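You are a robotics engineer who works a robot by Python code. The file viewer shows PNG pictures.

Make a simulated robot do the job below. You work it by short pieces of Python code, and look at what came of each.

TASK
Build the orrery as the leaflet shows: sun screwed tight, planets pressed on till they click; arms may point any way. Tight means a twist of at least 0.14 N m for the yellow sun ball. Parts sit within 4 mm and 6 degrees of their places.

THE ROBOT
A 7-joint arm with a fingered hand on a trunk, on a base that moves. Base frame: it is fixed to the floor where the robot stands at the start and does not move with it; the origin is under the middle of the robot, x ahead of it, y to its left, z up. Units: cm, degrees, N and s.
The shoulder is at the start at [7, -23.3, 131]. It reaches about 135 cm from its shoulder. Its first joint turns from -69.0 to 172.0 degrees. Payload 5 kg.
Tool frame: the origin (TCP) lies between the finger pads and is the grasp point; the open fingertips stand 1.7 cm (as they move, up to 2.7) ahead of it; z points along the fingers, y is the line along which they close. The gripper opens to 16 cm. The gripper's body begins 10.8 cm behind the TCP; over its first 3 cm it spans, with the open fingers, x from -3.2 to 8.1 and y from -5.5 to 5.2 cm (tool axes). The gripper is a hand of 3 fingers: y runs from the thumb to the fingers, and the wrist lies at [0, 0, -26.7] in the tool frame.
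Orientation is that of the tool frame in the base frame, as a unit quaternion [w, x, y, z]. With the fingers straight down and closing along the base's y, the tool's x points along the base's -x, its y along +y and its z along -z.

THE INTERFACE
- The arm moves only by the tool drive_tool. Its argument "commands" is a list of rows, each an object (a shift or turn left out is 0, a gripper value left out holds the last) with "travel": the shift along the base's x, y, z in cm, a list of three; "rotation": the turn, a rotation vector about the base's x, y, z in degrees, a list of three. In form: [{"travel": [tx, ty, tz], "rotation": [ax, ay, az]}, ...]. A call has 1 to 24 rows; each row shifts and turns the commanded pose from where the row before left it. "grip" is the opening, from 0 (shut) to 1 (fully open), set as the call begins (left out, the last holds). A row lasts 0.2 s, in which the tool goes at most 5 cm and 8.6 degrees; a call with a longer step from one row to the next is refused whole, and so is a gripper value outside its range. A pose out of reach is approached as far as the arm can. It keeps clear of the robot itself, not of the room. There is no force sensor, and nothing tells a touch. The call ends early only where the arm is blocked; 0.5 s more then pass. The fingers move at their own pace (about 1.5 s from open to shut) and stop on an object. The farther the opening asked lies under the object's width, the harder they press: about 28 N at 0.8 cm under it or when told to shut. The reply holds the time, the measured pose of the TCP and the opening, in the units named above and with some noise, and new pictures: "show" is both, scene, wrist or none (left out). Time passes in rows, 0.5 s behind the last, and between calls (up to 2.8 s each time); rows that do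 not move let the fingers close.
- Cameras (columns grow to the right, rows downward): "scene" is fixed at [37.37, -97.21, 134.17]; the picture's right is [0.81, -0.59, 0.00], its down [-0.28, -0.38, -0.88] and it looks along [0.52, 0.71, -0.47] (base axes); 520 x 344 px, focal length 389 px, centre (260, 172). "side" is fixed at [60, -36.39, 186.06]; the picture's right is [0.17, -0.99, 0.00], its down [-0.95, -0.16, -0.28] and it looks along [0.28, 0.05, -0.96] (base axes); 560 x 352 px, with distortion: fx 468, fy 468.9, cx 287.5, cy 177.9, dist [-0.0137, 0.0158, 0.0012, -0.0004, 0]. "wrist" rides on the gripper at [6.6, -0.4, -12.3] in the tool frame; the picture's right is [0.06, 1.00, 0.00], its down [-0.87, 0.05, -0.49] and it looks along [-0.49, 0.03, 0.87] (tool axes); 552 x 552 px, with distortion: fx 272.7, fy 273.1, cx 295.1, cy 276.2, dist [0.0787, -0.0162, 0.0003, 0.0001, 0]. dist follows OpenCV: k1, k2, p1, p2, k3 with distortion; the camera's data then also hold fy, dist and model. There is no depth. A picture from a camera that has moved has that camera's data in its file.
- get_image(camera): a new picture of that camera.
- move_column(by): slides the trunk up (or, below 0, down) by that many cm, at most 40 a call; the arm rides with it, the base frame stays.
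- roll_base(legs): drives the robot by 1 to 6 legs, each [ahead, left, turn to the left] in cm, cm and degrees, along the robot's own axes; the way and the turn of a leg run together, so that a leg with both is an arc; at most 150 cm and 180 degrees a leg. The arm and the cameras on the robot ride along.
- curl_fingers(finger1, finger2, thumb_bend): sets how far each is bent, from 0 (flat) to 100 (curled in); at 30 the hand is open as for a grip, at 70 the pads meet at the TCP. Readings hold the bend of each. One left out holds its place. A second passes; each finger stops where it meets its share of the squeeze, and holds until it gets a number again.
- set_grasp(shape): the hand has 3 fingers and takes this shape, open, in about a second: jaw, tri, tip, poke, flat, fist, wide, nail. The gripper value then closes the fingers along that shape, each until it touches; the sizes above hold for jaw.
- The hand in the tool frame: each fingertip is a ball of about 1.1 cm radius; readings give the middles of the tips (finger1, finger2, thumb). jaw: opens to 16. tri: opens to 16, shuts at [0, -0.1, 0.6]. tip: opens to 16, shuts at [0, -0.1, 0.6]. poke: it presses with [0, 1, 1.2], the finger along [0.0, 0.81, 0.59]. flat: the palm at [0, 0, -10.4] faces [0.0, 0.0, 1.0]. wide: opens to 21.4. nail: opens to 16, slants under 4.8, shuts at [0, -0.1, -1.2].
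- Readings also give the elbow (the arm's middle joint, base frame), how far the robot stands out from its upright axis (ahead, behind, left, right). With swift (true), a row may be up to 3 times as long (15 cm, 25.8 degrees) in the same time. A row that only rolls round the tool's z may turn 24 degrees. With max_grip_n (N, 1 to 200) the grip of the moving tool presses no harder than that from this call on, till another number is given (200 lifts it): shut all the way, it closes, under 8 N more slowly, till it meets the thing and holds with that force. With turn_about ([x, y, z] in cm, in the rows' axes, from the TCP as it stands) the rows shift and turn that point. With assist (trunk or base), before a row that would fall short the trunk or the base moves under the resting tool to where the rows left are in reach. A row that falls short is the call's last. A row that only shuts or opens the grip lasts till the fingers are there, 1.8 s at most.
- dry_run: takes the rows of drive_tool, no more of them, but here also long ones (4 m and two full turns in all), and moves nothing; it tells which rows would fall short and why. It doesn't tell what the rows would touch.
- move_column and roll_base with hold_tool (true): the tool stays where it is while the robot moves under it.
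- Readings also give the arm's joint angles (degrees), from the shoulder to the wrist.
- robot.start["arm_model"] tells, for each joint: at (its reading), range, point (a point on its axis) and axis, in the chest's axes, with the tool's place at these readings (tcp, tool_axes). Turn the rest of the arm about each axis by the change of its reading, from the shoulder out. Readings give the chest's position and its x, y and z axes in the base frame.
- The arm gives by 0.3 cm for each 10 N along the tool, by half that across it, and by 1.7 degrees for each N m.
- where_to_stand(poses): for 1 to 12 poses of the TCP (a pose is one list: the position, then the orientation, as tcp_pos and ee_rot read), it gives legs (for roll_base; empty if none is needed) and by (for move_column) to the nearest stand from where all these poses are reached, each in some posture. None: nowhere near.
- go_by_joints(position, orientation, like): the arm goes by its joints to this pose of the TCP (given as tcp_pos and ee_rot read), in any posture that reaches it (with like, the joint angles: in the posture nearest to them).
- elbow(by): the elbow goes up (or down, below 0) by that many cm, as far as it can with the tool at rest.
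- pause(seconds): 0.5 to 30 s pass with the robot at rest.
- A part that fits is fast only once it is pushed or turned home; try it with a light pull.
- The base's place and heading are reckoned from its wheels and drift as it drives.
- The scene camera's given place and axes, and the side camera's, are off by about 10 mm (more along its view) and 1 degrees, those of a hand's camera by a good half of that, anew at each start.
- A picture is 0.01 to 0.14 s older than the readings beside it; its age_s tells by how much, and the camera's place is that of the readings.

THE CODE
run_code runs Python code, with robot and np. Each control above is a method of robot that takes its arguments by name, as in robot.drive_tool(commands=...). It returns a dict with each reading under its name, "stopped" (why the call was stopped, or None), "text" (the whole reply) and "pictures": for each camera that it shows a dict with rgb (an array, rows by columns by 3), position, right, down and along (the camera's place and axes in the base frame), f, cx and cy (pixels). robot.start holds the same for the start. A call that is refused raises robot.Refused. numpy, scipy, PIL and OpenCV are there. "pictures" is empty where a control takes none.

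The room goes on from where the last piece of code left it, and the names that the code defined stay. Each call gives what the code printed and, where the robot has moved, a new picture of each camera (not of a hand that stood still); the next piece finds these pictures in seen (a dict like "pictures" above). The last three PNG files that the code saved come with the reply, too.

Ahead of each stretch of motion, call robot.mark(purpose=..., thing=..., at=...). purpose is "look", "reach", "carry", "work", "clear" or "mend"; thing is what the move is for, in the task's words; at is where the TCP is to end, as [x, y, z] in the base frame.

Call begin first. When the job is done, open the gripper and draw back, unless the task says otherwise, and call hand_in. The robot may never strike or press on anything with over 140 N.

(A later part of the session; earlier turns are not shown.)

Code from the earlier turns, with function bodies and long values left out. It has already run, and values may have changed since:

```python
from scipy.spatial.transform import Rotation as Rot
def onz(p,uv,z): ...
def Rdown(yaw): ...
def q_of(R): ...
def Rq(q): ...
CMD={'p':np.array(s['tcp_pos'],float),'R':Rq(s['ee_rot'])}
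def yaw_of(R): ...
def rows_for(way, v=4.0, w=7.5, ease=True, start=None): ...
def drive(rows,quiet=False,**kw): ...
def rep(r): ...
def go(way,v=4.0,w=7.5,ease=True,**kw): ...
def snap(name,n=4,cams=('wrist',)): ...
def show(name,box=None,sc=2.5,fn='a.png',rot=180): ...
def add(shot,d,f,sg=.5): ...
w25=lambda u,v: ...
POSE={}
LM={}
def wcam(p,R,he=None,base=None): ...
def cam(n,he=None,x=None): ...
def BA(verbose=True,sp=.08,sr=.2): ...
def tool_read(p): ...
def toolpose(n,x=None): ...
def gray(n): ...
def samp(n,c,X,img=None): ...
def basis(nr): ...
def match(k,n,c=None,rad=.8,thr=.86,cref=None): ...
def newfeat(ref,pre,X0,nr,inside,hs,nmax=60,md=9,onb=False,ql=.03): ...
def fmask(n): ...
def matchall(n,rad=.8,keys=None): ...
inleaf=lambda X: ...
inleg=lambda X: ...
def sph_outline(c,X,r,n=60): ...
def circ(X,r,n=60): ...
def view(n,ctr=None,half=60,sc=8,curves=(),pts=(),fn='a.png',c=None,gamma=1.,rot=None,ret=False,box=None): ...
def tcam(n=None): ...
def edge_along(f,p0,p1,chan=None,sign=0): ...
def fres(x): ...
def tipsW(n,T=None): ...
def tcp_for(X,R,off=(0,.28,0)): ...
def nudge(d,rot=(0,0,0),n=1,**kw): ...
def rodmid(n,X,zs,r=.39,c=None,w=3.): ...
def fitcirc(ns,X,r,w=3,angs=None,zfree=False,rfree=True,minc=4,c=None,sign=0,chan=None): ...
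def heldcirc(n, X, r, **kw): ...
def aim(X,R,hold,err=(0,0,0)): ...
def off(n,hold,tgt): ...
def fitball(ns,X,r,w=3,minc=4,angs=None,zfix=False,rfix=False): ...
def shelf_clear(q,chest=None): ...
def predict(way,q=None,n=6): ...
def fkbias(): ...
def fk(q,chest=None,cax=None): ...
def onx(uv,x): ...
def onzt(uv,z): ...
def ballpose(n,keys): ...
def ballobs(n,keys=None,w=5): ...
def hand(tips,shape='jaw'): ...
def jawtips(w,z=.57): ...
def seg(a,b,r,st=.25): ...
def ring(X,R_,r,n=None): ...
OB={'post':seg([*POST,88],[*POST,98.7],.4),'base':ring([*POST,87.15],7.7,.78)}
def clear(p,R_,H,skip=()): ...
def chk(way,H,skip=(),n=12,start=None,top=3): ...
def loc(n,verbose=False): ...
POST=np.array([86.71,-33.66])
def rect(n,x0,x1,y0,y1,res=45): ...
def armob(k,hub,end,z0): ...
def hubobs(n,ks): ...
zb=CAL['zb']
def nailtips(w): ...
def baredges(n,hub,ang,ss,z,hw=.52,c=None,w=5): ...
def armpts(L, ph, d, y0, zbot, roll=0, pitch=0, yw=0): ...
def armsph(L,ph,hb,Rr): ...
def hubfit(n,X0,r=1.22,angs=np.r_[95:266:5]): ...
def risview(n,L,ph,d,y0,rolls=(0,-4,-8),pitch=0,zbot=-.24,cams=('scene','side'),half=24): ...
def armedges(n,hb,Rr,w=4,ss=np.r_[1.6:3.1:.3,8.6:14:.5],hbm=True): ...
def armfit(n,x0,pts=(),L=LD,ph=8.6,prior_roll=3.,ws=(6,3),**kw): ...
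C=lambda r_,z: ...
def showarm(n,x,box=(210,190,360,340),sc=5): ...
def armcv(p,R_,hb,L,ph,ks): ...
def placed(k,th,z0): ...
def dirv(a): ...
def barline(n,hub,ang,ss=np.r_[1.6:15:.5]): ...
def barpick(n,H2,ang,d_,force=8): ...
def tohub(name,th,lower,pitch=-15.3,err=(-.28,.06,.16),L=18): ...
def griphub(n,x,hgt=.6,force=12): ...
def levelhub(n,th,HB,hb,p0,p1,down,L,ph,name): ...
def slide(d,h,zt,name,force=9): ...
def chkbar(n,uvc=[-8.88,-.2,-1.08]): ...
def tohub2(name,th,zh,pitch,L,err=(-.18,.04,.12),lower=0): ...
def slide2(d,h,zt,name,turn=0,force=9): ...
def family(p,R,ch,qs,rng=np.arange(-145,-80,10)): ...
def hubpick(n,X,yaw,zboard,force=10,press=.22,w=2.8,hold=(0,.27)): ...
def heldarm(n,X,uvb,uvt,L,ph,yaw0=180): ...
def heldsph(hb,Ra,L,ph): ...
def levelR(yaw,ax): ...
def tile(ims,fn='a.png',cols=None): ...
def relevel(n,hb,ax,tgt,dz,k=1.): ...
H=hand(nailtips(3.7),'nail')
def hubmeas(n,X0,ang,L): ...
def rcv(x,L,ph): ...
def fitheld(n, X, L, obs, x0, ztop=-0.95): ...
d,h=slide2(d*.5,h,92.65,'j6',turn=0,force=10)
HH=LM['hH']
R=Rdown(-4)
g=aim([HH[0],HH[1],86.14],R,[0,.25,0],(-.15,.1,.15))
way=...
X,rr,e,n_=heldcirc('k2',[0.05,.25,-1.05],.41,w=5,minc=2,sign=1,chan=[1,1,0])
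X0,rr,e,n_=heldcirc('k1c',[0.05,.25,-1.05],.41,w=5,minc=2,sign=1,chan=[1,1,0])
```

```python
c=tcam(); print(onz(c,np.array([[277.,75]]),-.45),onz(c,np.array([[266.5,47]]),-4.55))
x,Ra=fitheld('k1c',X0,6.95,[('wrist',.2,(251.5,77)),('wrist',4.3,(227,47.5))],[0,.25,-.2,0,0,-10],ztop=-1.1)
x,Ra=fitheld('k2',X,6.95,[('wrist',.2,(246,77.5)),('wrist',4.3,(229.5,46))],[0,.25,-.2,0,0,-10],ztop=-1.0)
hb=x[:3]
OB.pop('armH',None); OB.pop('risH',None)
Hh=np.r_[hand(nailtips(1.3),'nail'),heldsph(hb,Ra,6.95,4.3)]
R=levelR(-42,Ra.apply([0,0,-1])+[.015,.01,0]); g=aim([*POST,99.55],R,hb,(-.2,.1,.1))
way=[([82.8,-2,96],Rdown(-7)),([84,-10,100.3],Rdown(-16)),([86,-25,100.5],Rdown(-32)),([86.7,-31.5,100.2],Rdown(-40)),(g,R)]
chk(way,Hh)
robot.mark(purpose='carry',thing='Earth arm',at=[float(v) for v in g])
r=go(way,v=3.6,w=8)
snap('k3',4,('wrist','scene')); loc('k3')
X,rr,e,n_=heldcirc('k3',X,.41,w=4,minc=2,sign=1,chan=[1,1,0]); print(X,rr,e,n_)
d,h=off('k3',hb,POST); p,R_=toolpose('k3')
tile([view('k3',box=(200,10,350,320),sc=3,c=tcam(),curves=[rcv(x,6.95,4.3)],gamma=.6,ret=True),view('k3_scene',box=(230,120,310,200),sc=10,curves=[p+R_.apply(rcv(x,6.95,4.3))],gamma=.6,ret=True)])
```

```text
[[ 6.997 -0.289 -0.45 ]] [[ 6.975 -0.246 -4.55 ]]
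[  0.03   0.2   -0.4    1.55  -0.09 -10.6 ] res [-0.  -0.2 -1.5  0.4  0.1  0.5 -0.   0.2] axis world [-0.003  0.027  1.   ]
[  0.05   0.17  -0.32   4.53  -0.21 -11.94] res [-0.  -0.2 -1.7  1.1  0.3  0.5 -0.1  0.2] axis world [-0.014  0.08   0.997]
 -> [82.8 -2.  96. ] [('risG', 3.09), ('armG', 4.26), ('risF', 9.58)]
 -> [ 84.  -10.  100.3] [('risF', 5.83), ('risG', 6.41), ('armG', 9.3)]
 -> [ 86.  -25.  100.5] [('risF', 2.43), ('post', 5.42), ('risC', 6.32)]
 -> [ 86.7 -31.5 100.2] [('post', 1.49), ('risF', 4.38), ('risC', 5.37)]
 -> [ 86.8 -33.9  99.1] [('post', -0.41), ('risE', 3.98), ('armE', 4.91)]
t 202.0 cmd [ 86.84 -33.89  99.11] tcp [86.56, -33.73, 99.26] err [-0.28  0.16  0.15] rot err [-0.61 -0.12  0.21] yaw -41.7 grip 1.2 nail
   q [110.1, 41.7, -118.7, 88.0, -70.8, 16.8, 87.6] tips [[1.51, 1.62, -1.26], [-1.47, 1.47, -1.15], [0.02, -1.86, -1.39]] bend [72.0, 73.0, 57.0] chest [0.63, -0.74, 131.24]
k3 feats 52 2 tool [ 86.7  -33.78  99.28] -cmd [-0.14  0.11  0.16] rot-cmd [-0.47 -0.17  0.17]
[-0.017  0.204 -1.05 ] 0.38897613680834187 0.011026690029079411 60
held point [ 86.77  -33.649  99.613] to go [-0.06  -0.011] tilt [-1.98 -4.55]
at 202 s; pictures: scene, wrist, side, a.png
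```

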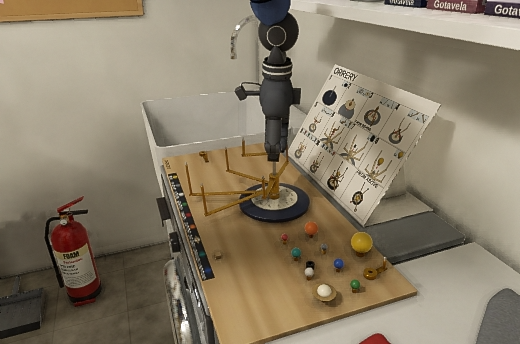

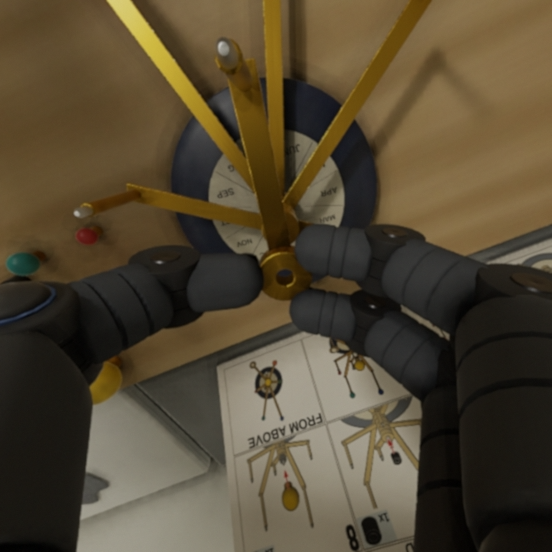

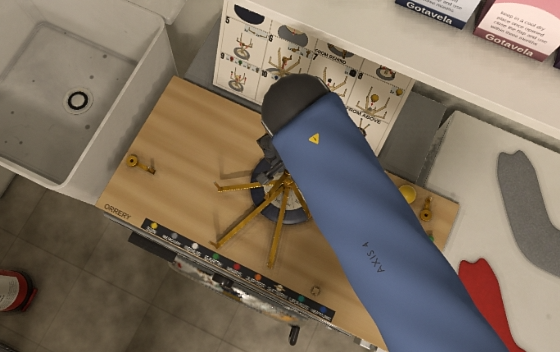

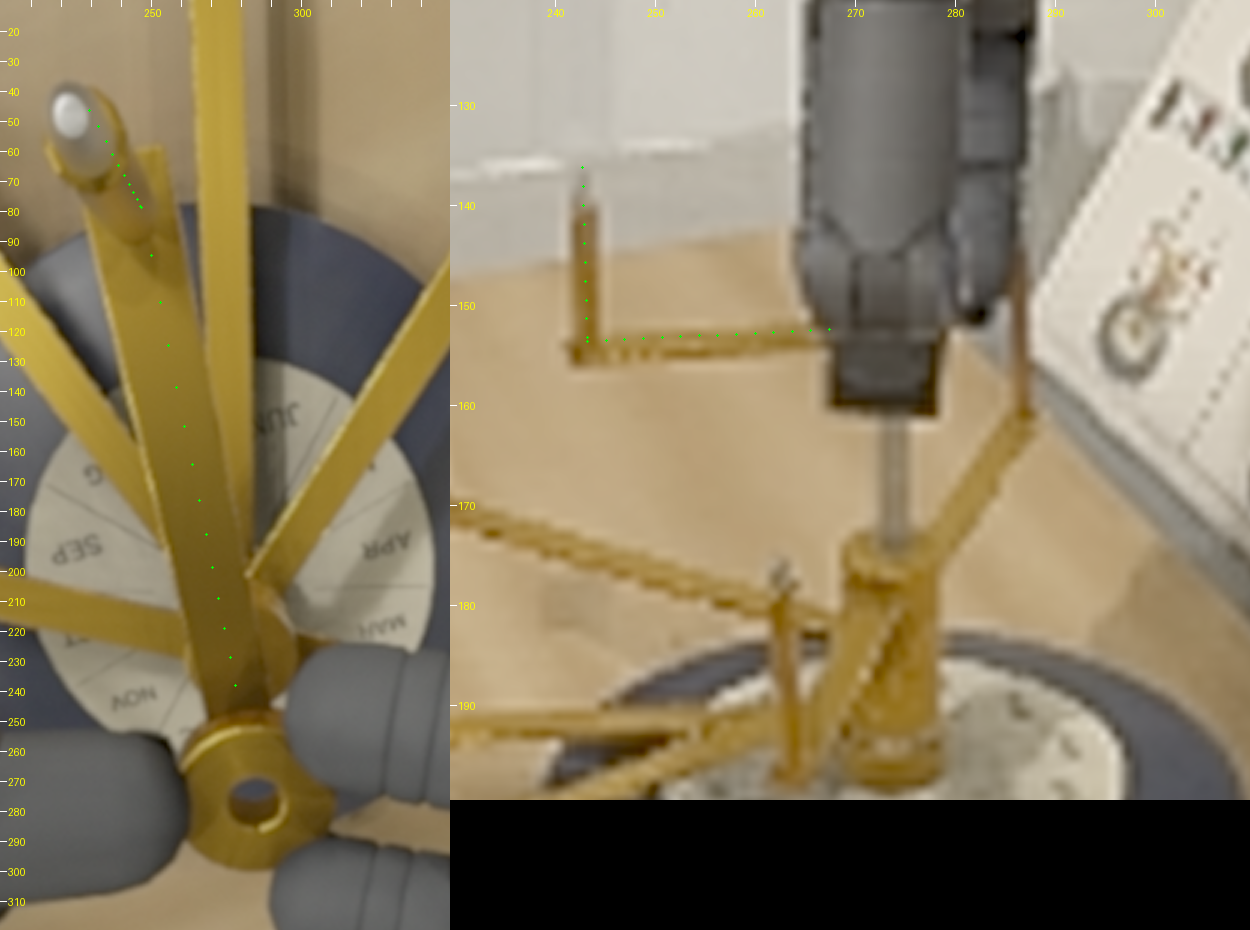

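```python
x,Ra=fitheld('k3',X,6.95,[('wrist',.2,(242.5,79)),('wrist',4.3,(222.5,48)),('scene',.1,(243.3,154.6)),('scene',3.4,(242.9,140))],x,ztop=-.95)
hb=x[:3]; d,h=off('k3',hb,POST)
robot.mark(purpose='work',thing='Earth arm',at=[86.8,-33.9,93.4])
r=drive([{'travel':[d[0],d[1],-.35]},{'travel':[0,0,-(h[2]-98.2-.35)/2]},{'travel':[0,0,-(h[2]-98.2-.35)/2]}])
snap('k4',4,('wrist','scene')); loc('k4')
X,rr,e,n_=heldcirc('k4',X,.41,w=3,minc=2,sign=1,chan=[1,1,0]); print(X,rr,e,n_)
d,h=off('k4',hb,POST); p,R_=toolpose('k4')
tile([view('k4',box=(245,235,325,305),sc=9,curves=[circ([*POST,99],.17,12),p+R_.apply(circ(X,.41,20))],gamma=.6,ret=True),view('k4',box=(200,10,350,320),sc=2.5,c=tcam(),curves=[rcv(x,6.95,4.3)],gamma=.6,ret=True),view('k4_scene',box=(235,130,285,180),sc=16,curves=[p+R_.apply(rcv(x,6.95,4.3))],gamma=.6,ret=True)])
```

```text
[  0.02   0.14  -0.3    4.44  -0.37 -12.8 ] res [-0.  -0.3 -2.   1.1  0.1  0.6  0.1  0.2  0.2 -1.3  0.1  1.2] axis world [-0.003 -0.009  1.   ]
held point [ 86.772 -33.684  99.591] to go [-0.062  0.024] tilt [-1.98 -4.55]
t 203.1 cmd [ 86.78 -33.86  97.72] tcp [86.67, -33.8, 97.67] err [-0.11  0.06 -0.05] rot err [-0.46 -0.05  0.11] yaw -41.8 grip 1.2 nail
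   q [109.0, 41.8, -118.6, 87.8, -70.1, 16.2, 87.5] tips [[1.51, 1.62, -1.26], [-1.47, 1.47, -1.15], [0.02, -1.86, -1.39]] bend [72.0, 73.0, 57.0] chest [0.74, -0.6, 131.18]
k4 feats 49 1 tool [ 86.71 -33.81  97.83] -cmd [-0.07  0.05  0.11] rot-cmd [-0.45 -0.07  0.06]
[-0.018  0.208 -1.05 ] 0.3915199117411137 0.016203651638009797 57
held point [ 86.78  -33.714  98.145] to go [-0.07   0.054] tilt [-1.89 -4.56]
at 203 s; pictures: scene, wrist, side, a.png
```

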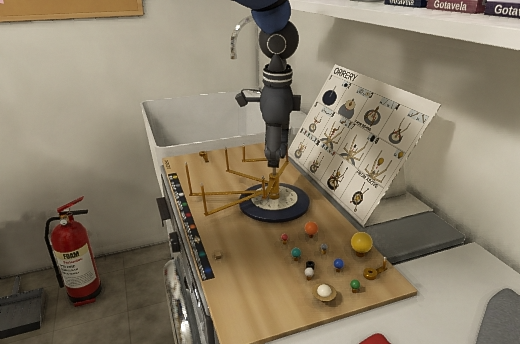

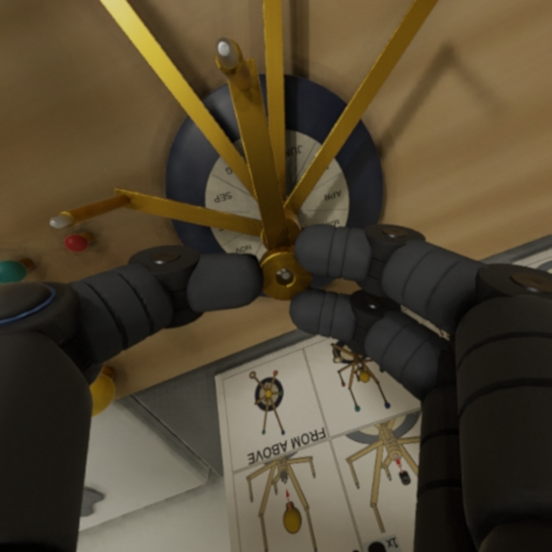

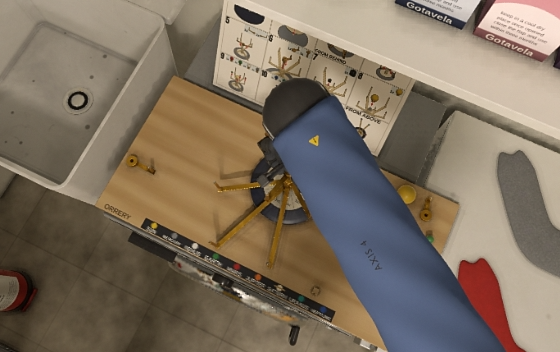

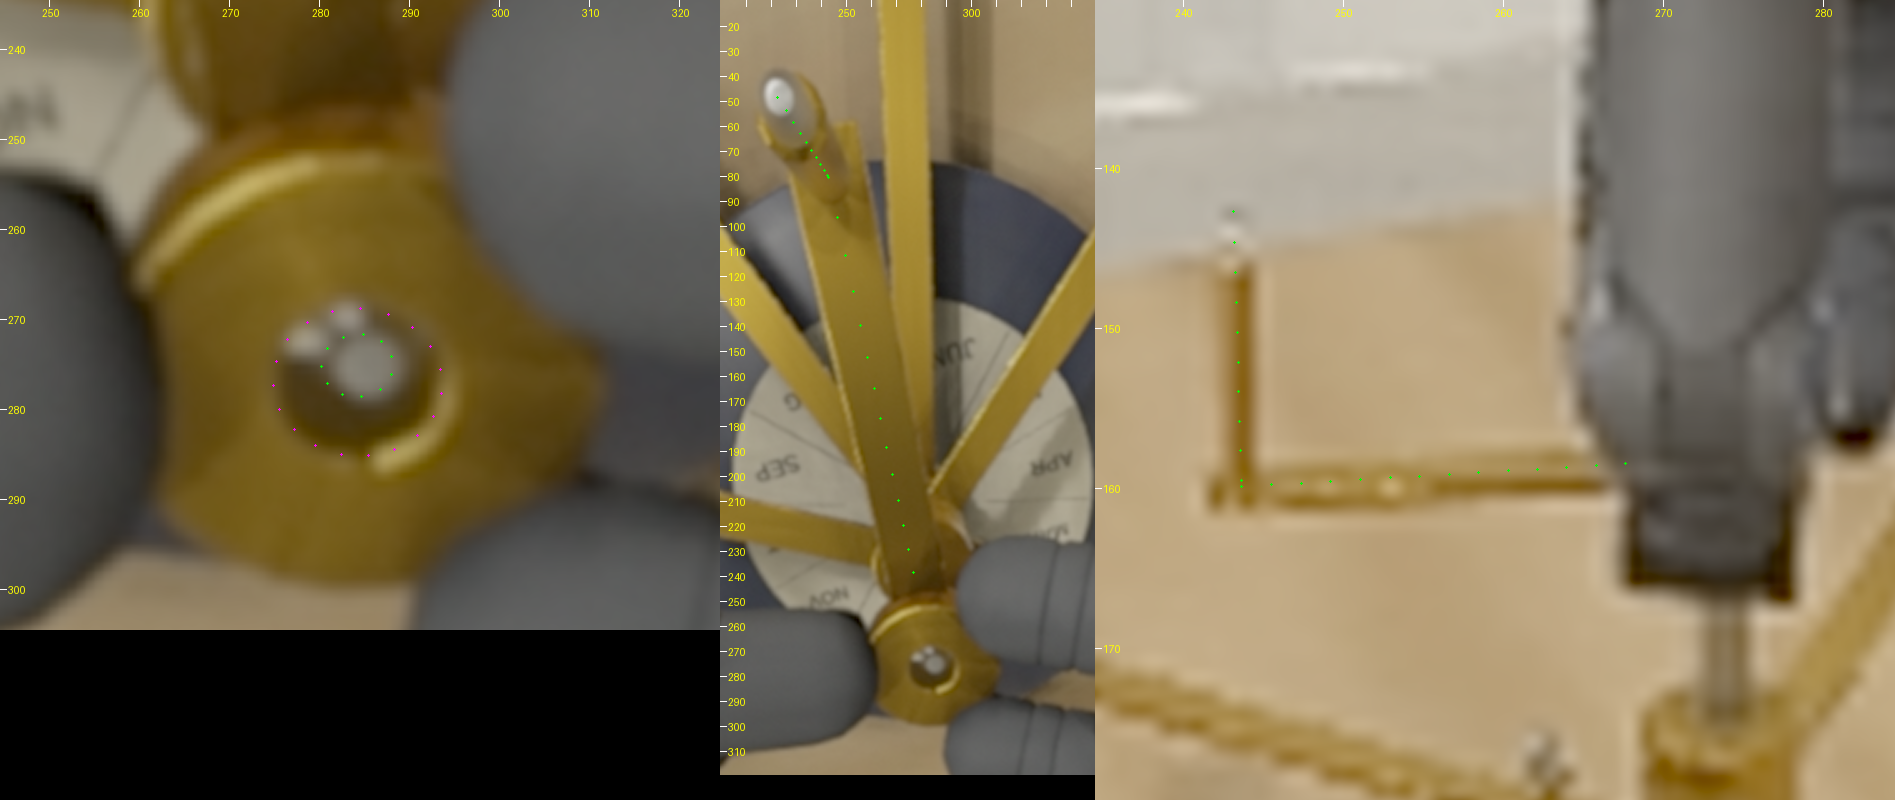

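```python
r=drive([{'travel':[-.05,.08,-.05]},{'travel':[0,0,-.2]},{'travel':[0,0,-.35]},{'travel':[0,0,-.45]}])
snap('k5',4,('wrist','scene')); loc('k5')
d,h=off('k5',hb,POST); p,R_=toolpose('k5')
tile([view('k5',box=(245,235,325,305),sc=9,c=tcam(),curves=[circ(X,.41,20),circ(X,1.21,40)],gamma=.6,ret=True),view('k5',box=(200,10,350,320),sc=2.5,c=tcam(),curves=[rcv(x,6.95,4.3)],gamma=.6,ret=True)])
```

```text
t 204.2 cmd [ 86.73 -33.78  96.67] tcp [86.63, -33.68, 96.78] err [-0.1   0.1   0.11] rot err [-0.42  0.05  0.12] yaw -41.8 grip 1.3 nail
   q [108.2, 41.9, -118.5, 88.0, -69.6, 15.6, 87.8] tips [[1.46, 1.54, -1.2], [-1.47, 1.52, -1.31], [0.02, -1.86, -1.39]] bend [73.0, 73.0, 57.0] chest [0.79, -0.62, 131.18]
k5 feats 48 1 tool [ 86.62 -33.68  96.81] -cmd [-0.11  0.1   0.14] rot-cmd [-0.4  -0.16  0.06]
held point [ 86.687 -33.586  97.125] to go [ 0.023 -0.074] tilt [-1.98 -4.61]
at 204 s; pictures: scene, wrist, side, a.png
```

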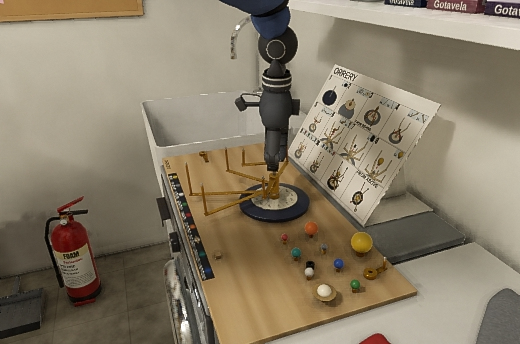

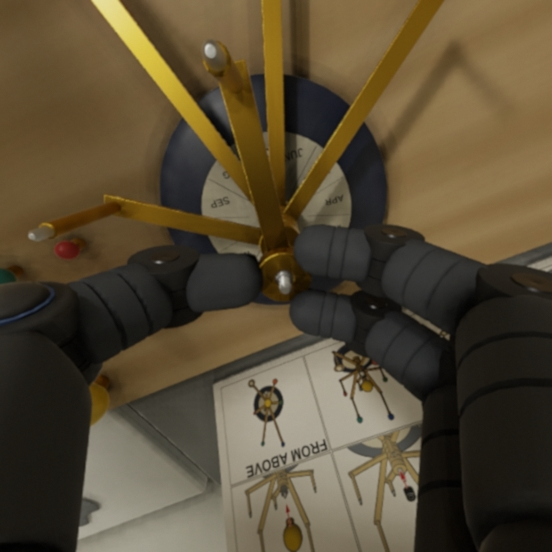

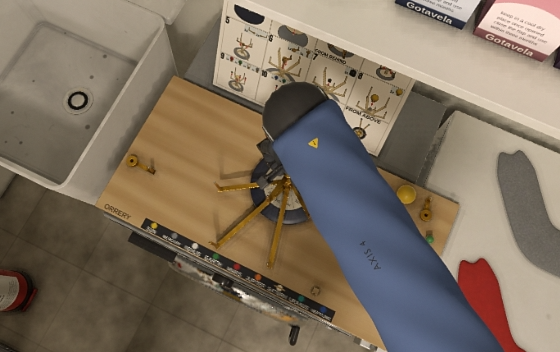

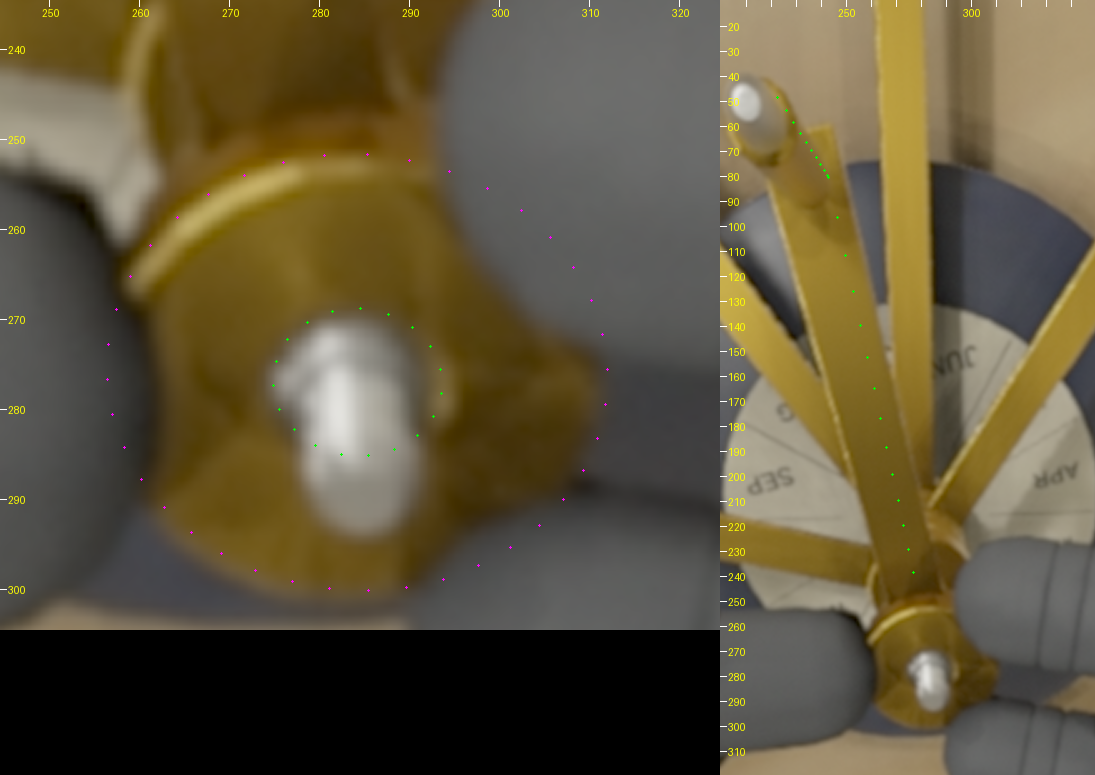

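```python
P_=onz(cam('k5'),np.array([[113,206]]),92.6)[0]; thE=np.degrees(np.arctan2(*(P_[:2]-POST)[::-1]))%360; print(P_,thE,np.linalg.norm(P_[:2]-POST))
print(onz(cam('k5'),np.array([[33,235]]),97.5))
placed('E',thE,92.94)
for turn in (0,8,15):
  for w_ in (1.2,3.7):
    R1=Rot.from_euler('z',turn,degrees=True)*CMD['R']
    print(turn,w_,sorted([(round(float(v),2),k) for k,v in clear(CMD['p']-[0,0,3.4],R1,hand(nailtips(w_),'nail')).items()])[:5])
```

```text
[ 79.757 -39.34   92.6  ] 219.24268453556357 8.977938240491172
[[ 79.429 -39.57   97.5  ]]
0 1.2 [(-0.21, 'armE'), (0.01, 'risE'), (0.44, 'post'), (0.58, 'armC'), (1.34, 'armF')]
0 3.7 [(-0.37, 'risE'), (-0.23, 'armE'), (1.37, 'armC'), (1.48, 'post'), (1.94, 'armF')]
8 1.2 [(-0.1, 'armE'), (0.45, 'post'), (0.59, 'armC'), (0.88, 'risE'), (1.35, 'armF')]
8 3.7 [(0.02, 'armE'), (0.69, 'risE'), (1.22, 'armC'), (1.47, 'post'), (1.95, 'armF')]
15 1.2 [(-0.06, 'armE'), (0.46, 'post'), (0.59, 'armC'), (1.34, 'armF'), (1.72, 'risE')]
15 3.7 [(0.28, 'armE'), (1.09, 'armC'), (1.47, 'post'), (1.65, 'risE'), (1.95, 'armF')]
at 204 s; pictures: none, as the robot has not moved
```

```python
d,h=slide2(d*.6,h,93.55,'k6',turn=12,force=10)
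tile([view('k6',box=(210,190,360,340),sc=5,gamma=.6,ret=True),view('k6_scene',box=(230,140,320,215),sc=10,gamma=.6,curves=[circ([*POST,z],1.21,24) for z in (89.5,94.65)],ret=True)])
HG=LM['hG']; R=Rdown(68.5)
g=aim([HG[0],HG[1],86.14],R,[0,.25,0],(-.15,.1,.15)); print(g)
OB.pop('armG');OB.pop('risG'); armob('G',HG,HG+5.3*dirv(-106.6),zb)
P_=onz(cam('k6'),np.array([[235,80]]),93.6)[0]; thH=np.degrees(np.arctan2(*(P_[:2]-POST)[::-1]))%360; print(thH); placed('H',thH,93.8)
way=[([86.7,-33.7,100.5],Rdown(-26)),([87,-26,101],Rdown(-3)),([87,-13,100],Rdown(35)),([86.9,-1.5,93.5],Rdown(62)),([g[0],g[1],88.6],R)]
chk(way,H,skip=('armA','armD','armF','armC','armE','armH')); predict(way)
print(sorted([(round(v,2),k) for k,v in clear(g,R,hand(nailtips(2.8),'nail')).items()])[:4])
```

```text
t 206.1 cmd [ 86.77 -33.84  93.1 ] tcp [86.59, -33.71, 93.28] err [-0.18  0.13  0.18] rot err [-0.13  0.07 -0.04] yaw -30.0 grip 0.97 nail
   q [107.2, 40.9, -121.3, 86.7, -66.7, 16.9, 75.7] tips [[1.59, 1.18, -1.52], [-1.52, 1.19, -1.45], [-0.05, -1.65, -1.52]] bend [74.0, 74.0, 58.0] chest [0.58, -0.57, 130.69]
k6 feats 50 0 tool [ 86.54 -33.83  93.36] -cmd [-0.23  0.01  0.26] rot-cmd [-0.16 -0.08 -0.05]
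held point [ 86.586 -33.726  93.672] to go [0.124 0.066] tilt [-0.83 -5.13]
[86.877  1.473 85.99 ]
165.6633387457525
 -> [ 86.7 -33.7 100.5] [('risE', 1.4), ('post', 1.44), ('risC', 3.01)]
 -> [ 87 -26 101] [('post', 1.75), ('risF', 4.9), ('risE', 5.24)]
 -> [ 87 -13 100] [('risF', 3.46), ('post', 3.91), ('risC', 6.41)]
 -> [86.9 -1.5 93.5] [('risG', 4.25), ('armG', 6.43), ('risF', 7.19)]
 -> [86.9  1.5 88.6] [('armG', 2.1), ('risG', 2.93), ('risF', 12.3)]
[ 86.7 -33.7 100.5] -26 q [ 113.   38. -122.   87.  -73.   19.   72.] err 0.0 shelf 6.5
[ 87 -26 101] -3 q [ 113.   32. -123.   87.  -71.   20.   56.] err 0.0 shelf 6.9
[ 87 -13 100] 35 q [ 113.   22. -124.   87.  -66.   23.   29.] err 0.0 shelf 9.0
[86.9 -1.5 93.5] 62 q [ 109.   11. -126.   83.  -60.   23.   10.] err 0.0 shelf 12.7
[86.9  1.5 88.6] 68 q [ 106.    8. -128.   80.  -57.   21.    5.] err 0.0 shelf 17.1
[(np.float64(0.15), 'armG'), (np.float64(3.06), 'risG'), (np.float64(12.33), 'risF'), (np.float64(14.04), 'armF')]
at 209 s; pictures: scene, wrist, side, a.png
```

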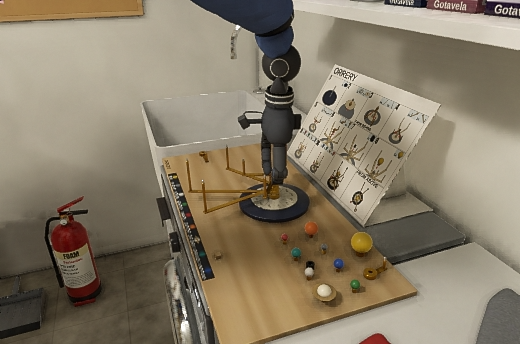

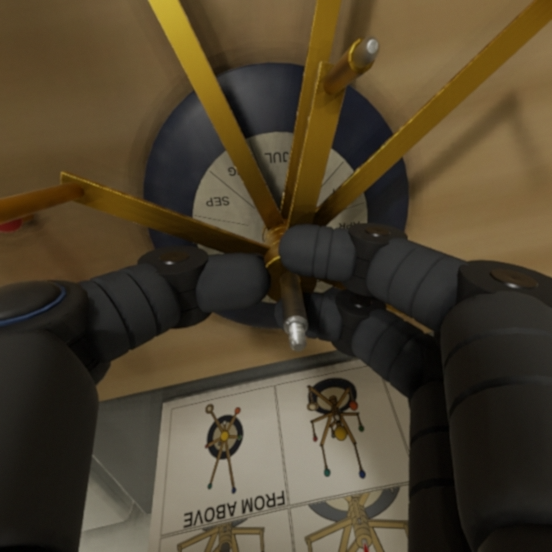

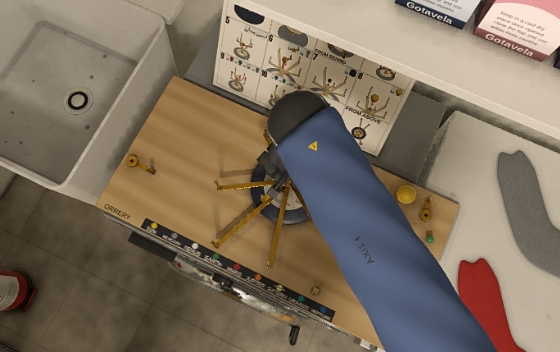

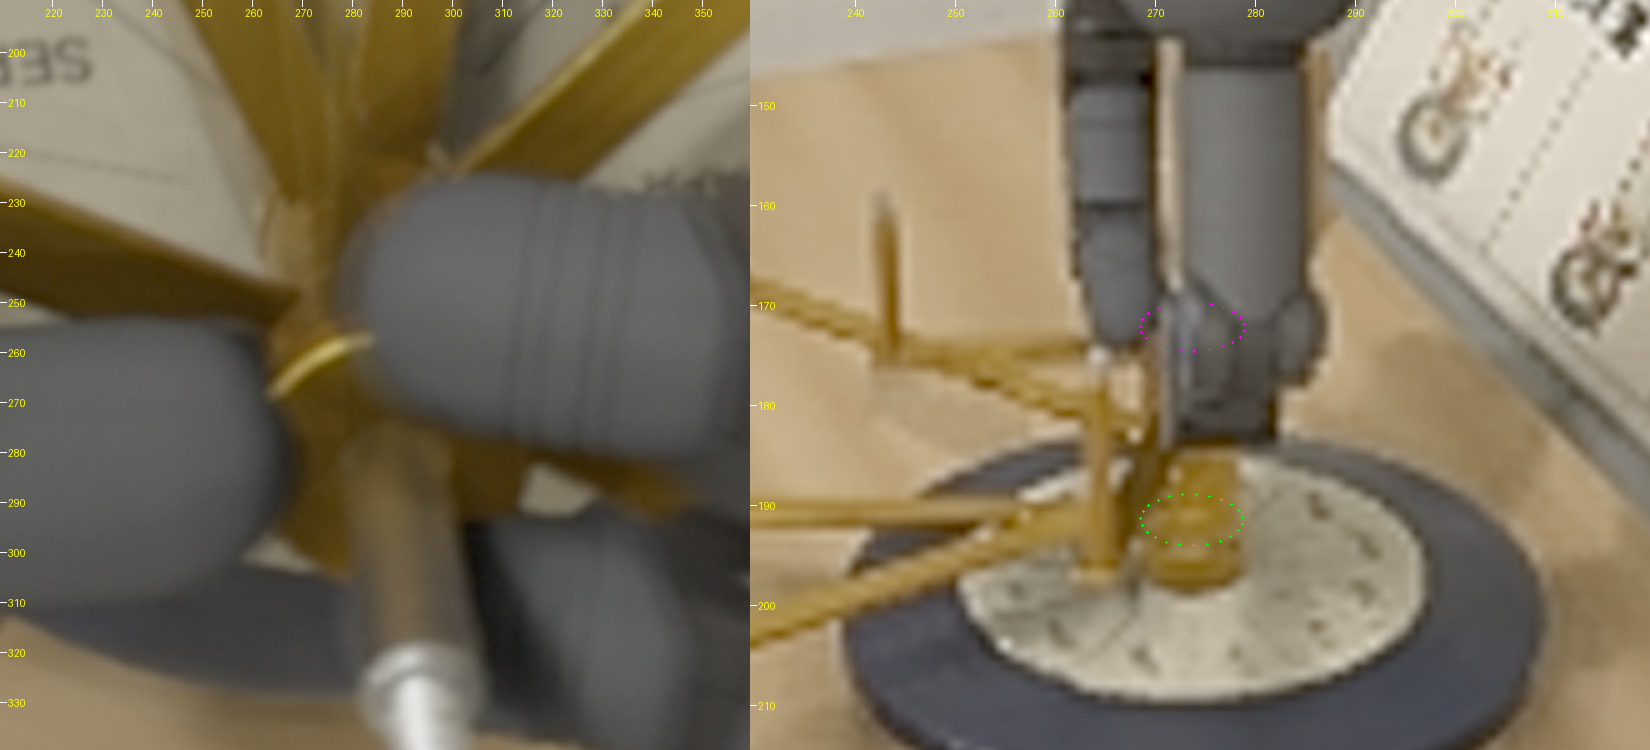

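```python
snap('k7',3,('wrist',)); POSE['k7']=POSE.get('k6',np.zeros(6))
P_=onz(cam('k7'),np.array([[334,80]]),93.6)[0]; thH=np.degrees(np.arctan2(*(P_[:2]-POST)[::-1]))%360; print(thH); placed('H',thH,93.8)
robot.mark(purpose='clear',thing='Earth arm',at=[86.7,-33.7,100.5])
r=drive([{'travel':[0,0,.2]},{'travel':[0,0,0]},{'travel':[0,0,0]}],grip=3.7/16,quiet=True)
robot.mark(purpose='reach',thing='Venus arm',at=[float(g[0]),float(g[1]),86.0])
r=go(way,v=3.5,w=8)
snap('l1',4,('wrist','scene','side')); loc('l1')
XG,aG=hubmeas('l1',HG,-106.6,5.3)
view('l1_scene',box=(170,130,320,230),sc=8,gamma=.7,fn='b.png',curves=[circ([*POST,94.6],1.21,24)])
```

```text
138.34769056414527
t 218.2 cmd [86.88  1.47 88.6 ] tcp [86.62, 1.68, 88.76] err [-0.26  0.21  0.16] rot err [ 0.03  0.16 -0.01] yaw 68.5 grip 3.84 nail
   q [106.3, 8.0, -127.4, 80.8, -57.5, 21.0, 5.1] tips [[1.45, 2.93, -1.23], [-1.5, 2.89, -1.18], [0.03, -3.14, -1.29]] bend [65.0, 65.0, 51.0] chest [0.81, -0.17, 130.94]
l1 feats 0 0 tool [86.64  1.63 88.71] -cmd [-0.23  0.16  0.11] rot-cmd [-0.01  0.15 -0.01]
[86.478  1.629 87.16 ] 0.3878501761205155 0.0035692602251128913 60
(array([86.479,  1.616, 87.149]), np.float64(1.2098858624304585), np.float64(0.006975424378733885), 60)
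(array([86.481,  1.628, 87.16 ]), np.float64(-106.23893223497907), 10, np.float64(0.9652670307521649))
hub in tool [0.057 0.15  1.554]
at 218 s; pictures: scene, wrist, side, a.png, b.png
```

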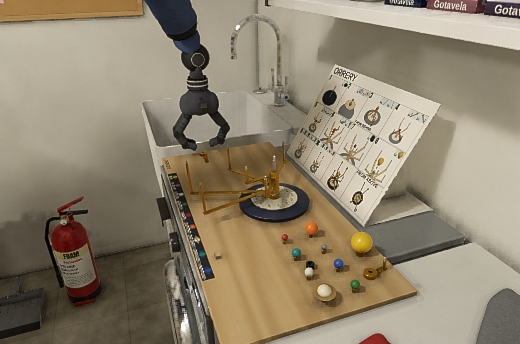

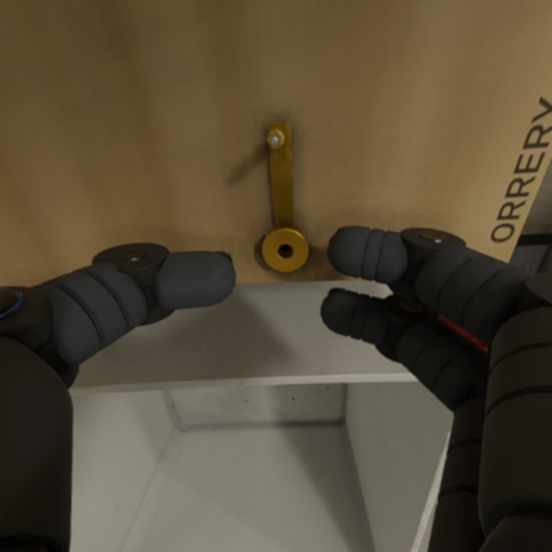

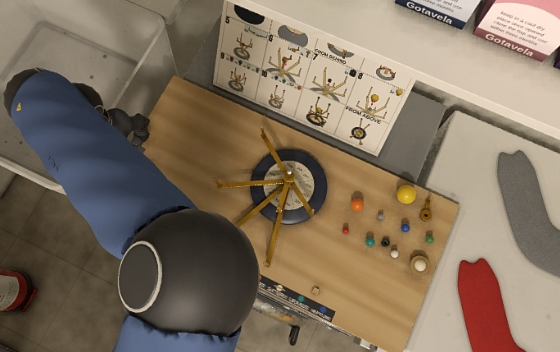

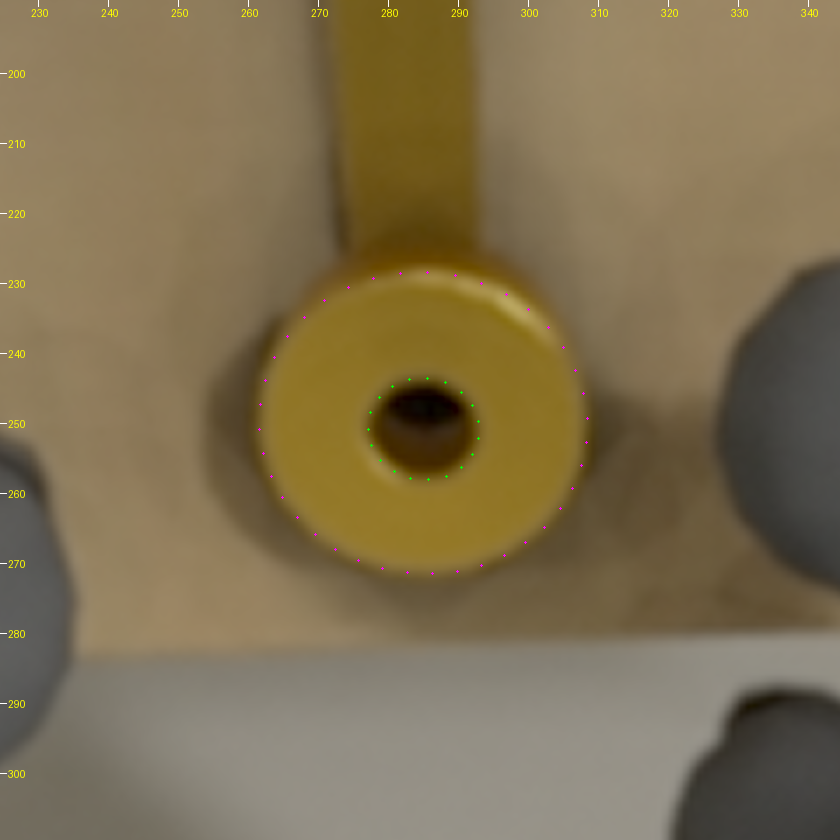

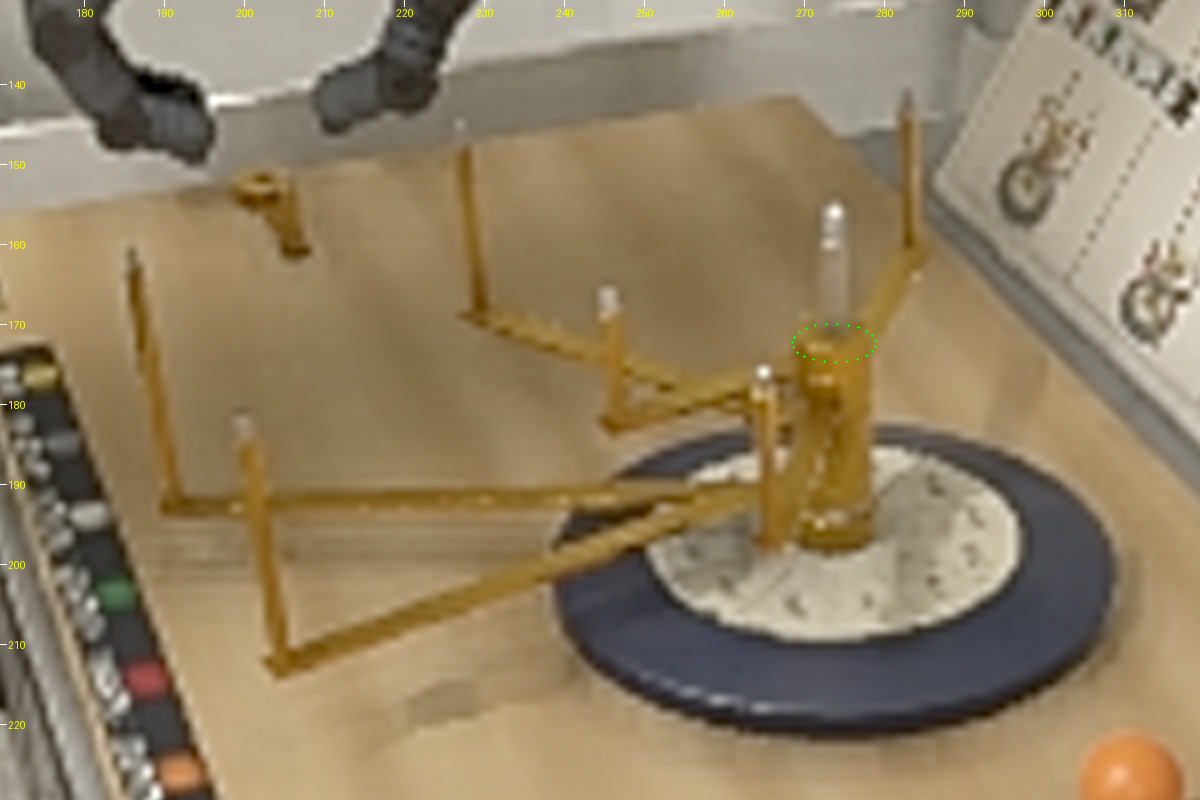

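```python
placed('H',163,93.8)
hubpick('l1',[86.48,1.625],68.5,86.31,force=9,hold=(0,.25))
robot.mark(purpose='carry',thing='Venus arm',at=[86.7,-33.7,99.7])
r=drive([{'travel':[0,0,z]} for z in (.4,.7,1.1,1.4,1.2)])
snap('l2',4,('wrist','scene'))
X,rr,e,n_=heldcirc('l2',[0.05,.25,-1.05],.41,w=5,minc=2,sign=1,chan=[1,1,0]); print(X,rr,e,n_)
X0,rr,e,n_=heldcirc('l1c',[0.05,.25,-1.05],.41,w=5,minc=2,sign=1,chan=[1,1,0]); print(X0,rr,e,n_)
tile([view(n,box=(210,90,340,320),sc=4,gamma=.6,ret=True) for n in('l1d','l1c','l2')])
```

```text
t 219.5 cmd [86.95  1.38 85.77] tcp [86.78, 1.41, 86.09] err [-0.17  0.03  0.32] rot err [ 0.09  0.06 -0.1 ] yaw 68.4 grip 2.73 nail
   q [103.2, 8.7, -125.2, 79.5, -59.2, 18.3, 3.4] tips [[1.47, 2.35, -1.22], [-1.51, 2.42, -1.27], [-0.07, -2.49, -1.29]] bend [69.0, 69.0, 54.0] chest [0.74, -0.23, 130.81]
t 221.1 cmd [86.95  1.38 85.77] tcp [86.8, 1.42, 86.07] err [-0.15  0.04  0.3 ] rot err [ 0.19  0.13 -0.01] yaw 68.5 grip 1.32 nail
   q [103.1, 8.7, -125.2, 79.5, -59.2, 18.4, 3.3] tips [[1.53, 1.63, -1.32], [-1.46, 1.6, -1.23], [-0.01, -1.74, -1.43]] bend [73.0, 72.0, 57.0] chest [0.74, -0.23, 130.8]
[86.707  1.509 86.141] [86.708  1.602 86.061]
t 222.6 cmd [86.95  1.38 90.57] tcp [86.7, 1.52, 90.67] err [-0.25  0.14  0.1 ] rot err [ 0.09  0.06 -0.01] yaw 68.5 grip 1.24 nail
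   q [106.0, 9.4, -123.7, 80.7, -61.6, 20.2, 3.3] tips [[1.47, 1.58, -1.27], [-1.46, 1.6, -1.23], [-0.01, -1.74, -1.43]] bend [72.0, 72.0, 57.0] chest [0.77, -0.23, 130.79]
[-0.127  0.213 -1.05 ] 0.397390467306641 0.006986024211334846 48
[-0.147  0.19  -1.05 ] 0.39610215854657327 0.006859494747782191 60
at 223 s; pictures: scene, wrist, side, a.png
```

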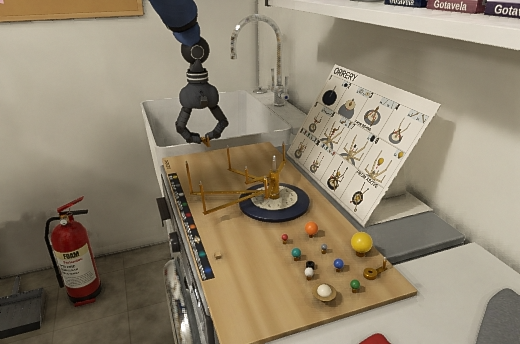

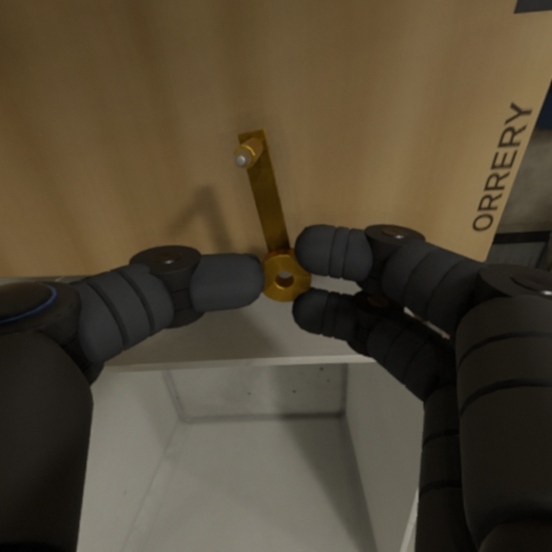

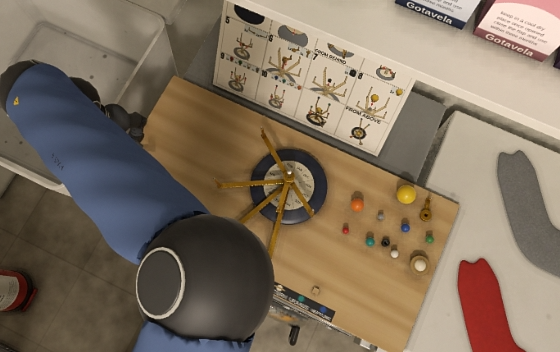

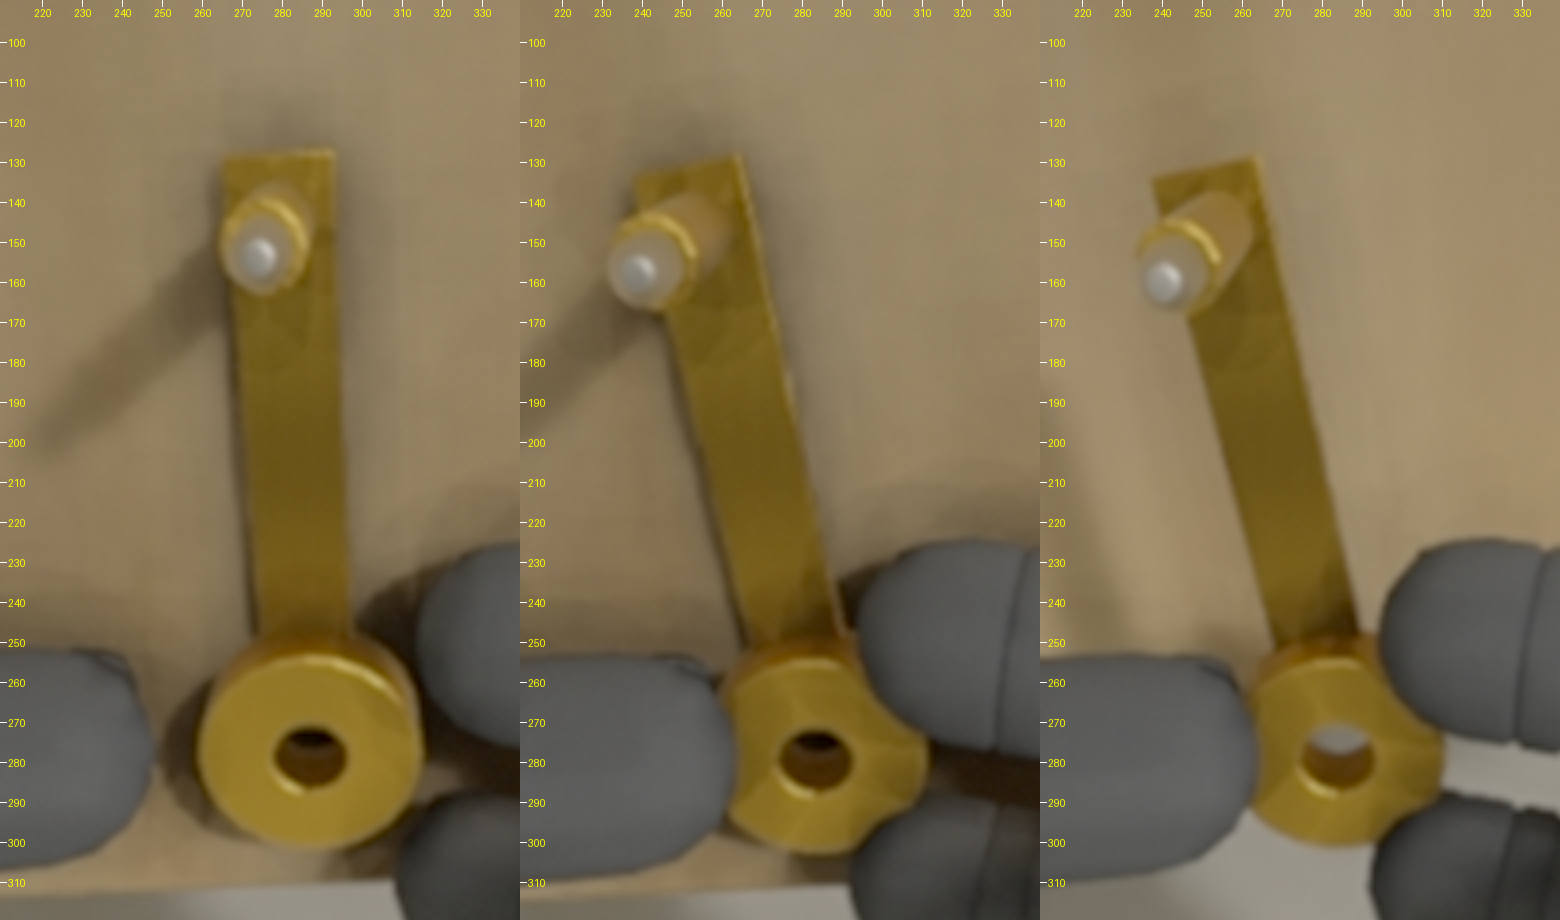

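```python
x,Ra=fitheld('l1c',X0,5.3,[('wrist',.2,(253,146)),('wrist',3.4,(239,157.5))],[0,.25,-.2,0,0,-14],ztop=-1.1)
x,Ra=fitheld('l2',X,5.3,[('wrist',.2,(253.5,146.5)),('wrist',3.4,(240,159.7))],[0,.25,-.2,0,0,-14],ztop=-1.0)
hb=x[:3]
OB.pop('armG',None); OB.pop('risG',None); placed('E',222,92.94); placed('C',49,92.08); placed('F',104,91.22)
for yaw in range(50,125,8):
    print(yaw,yaw+194,[sorted([(round(float(v),2),k) for k,v in clear(aim([*POST,94.55],Rdown(yaw),hb),Rdown(yaw),hand(nailtips(w_),'nail'),skip=('post',)).items()])[:2] for w_ in (1.2,3.7)])
```

```text
[ -0.14   0.17  -0.19   1.     1.04 -14.01] res [ 0.   0.1  0.6  0.2 -0.  -0.5 -0.1 -0. ] axis world [-0.011  0.016  1.   ]
[ -0.16   0.19  -0.11   0.92   1.59 -14.09] res [ 0.   0.1  0.5  0.2 -0.  -0.4 -0.  -0. ] axis world [-0.011  0.027  1.   ]
50 244 [[(0.1, 'risH'), (0.27, 'armH')], [(-0.43, 'risH'), (0.32, 'armH')]]
58 252 [[(0.01, 'risH'), (0.27, 'armH')], [(-0.73, 'risH'), (0.47, 'armH')]]
66 260 [[(0.26, 'armH'), (0.33, 'risH')], [(-0.29, 'risH'), (0.69, 'armH')]]
74 268 [[(0.27, 'armH'), (0.56, 'risH')], [(0.0, 'risH'), (0.67, 'armH')]]
82 276 [[(0.15, 'risH'), (0.27, 'armH')], [(-0.57, 'risH'), (0.47, 'armH')]]
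90 284 [[(0.09, 'risH'), (0.26, 'armH')], [(-0.56, 'risH'), (0.32, 'armH')]]
98 292 [[(0.27, 'armH'), (0.42, 'risH')], [(0.03, 'risH'), (0.25, 'armH')]]
106 300 [[(0.27, 'armH'), (0.99, 'risH')], [(0.28, 'armH'), (0.81, 'risH')]]
114 308 [[(0.25, 'armH'), (1.0, 'armE')], [(0.4, 'armH'), (0.78, 'risE')]]
122 316 [[(0.26, 'armH'), (1.0, 'armE')], [(0.58, 'armH'), (0.79, 'risE')]]
at 223 s; pictures: none, as the robot has not moved
```

```python
Hh=np.r_[hand(nailtips(1.3),'nail'),heldsph(hb,Ra,5.3,3.4)]
R=levelR(110,Ra.apply([0,0,-1])+[.015,.005,0]); g=aim([*POST,99.5],R,hb,(-.18,.1,.12))
way=[([87,-2,96],Rdown(71)),([87,-10,100.3],Rdown(81)),([87,-25,100.5],Rdown(99)),([87,-31.5,100.2],Rdown(107)),(g,R)]
chk(way,Hh); predict(way)
robot.mark(purpose='carry',thing='Venus arm',at=[float(v) for v in g])
r=go(way,v=3.6,w=8)
snap('l3',4,('wrist','scene')); loc('l3')
X,rr,e,n_=heldcirc('l3',X,.41,w=4,minc=2,sign=1,chan=[1,1,0]); print(X,rr,e,n_)
d,h=off('l3',hb,POST); p,R_=toolpose('l3')
tile([view('l3',box=(210,90,340,320),sc=4,c=tcam(),curves=[rcv(x,5.3,3.4)],gamma=.6,ret=True),view('l3_scene',box=(230,120,310,200),sc=10,curves=[p+R_.apply(rcv(x,5.3,3.4))],gamma=.6,ret=True)])
```

```text
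-> [87 -2 96] [('risF', 12.14), ('armF', 12.99), ('risD', 18.01)]
 -> [ 87.  -10.  100.3] [('risF', 5.99), ('armF', 10.24), ('risC', 11.83)]
 -> [ 87.  -25.  100.5] [('risF', 3.04), ('post', 4.11), ('risC', 4.42)]
 -> [ 87.  -31.5 100.2] [('post', 1.29), ('risH', 3.91), ('risC', 4.31)]
 -> [ 87.1 -33.8  99.3] [('post', -0.48), ('risH', 3.66), ('armH', 3.99)]
[87 -2 96] 71 q [ 110.   13. -124.   83.  -63.   23.   -1.] err 0.0 shelf 15.7
[ 87.  -10.  100.3] 81 q [ 115.   19. -127.   87.  -63.   25.  -14.] err 0.0 shelf 12.9
[ 87.  -25.  100.5] 99 q [ 120.   28. -136.   90.  -59.   26.  -41.] err 0.0 shelf 8.7
[ 87.  -31.5 100.2] 107 q [ 121.   31. -140.   89.  -58.   27.  -53.] err 0.0 shelf 6.9
[ 87.1 -33.8  99.3] 110 q [ 121.   31. -142.   87.  -58.   29.  -58.] err 0.0 shelf 5.5
t 225.5 cmd [ 87.12 -33.85  99.27] tcp [86.73, -33.79, 99.18] err [-0.39  0.06 -0.09] rot err [ 0.24 -0.04  0.36] yaw 110.4 grip 1.26 nail
   q [115.2, 35.4, -129.4, 86.0, -68.4, 22.8, -62.8] tips [[1.53, 1.48, -1.23], [-1.46, 1.6, -1.23], [-0.01, -1.74, -1.43]] bend [73.0, 72.0, 58.0] chest [0.75, -0.7, 131.01]
l3 feats 13 1 tool [ 86.8  -33.86  99.23] -cmd [-0.32 -0.02 -0.04] rot-cmd [0.24 0.04 0.28]
[-0.14   0.225 -1.05 ] 0.3996892064753374 0.004860887172841416 60
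held point [ 86.566 -33.777  99.342] to go [0.144 0.117] tilt [ 1.66 -0.13]
at 225 s; pictures: scene, wrist, side, a.png
```

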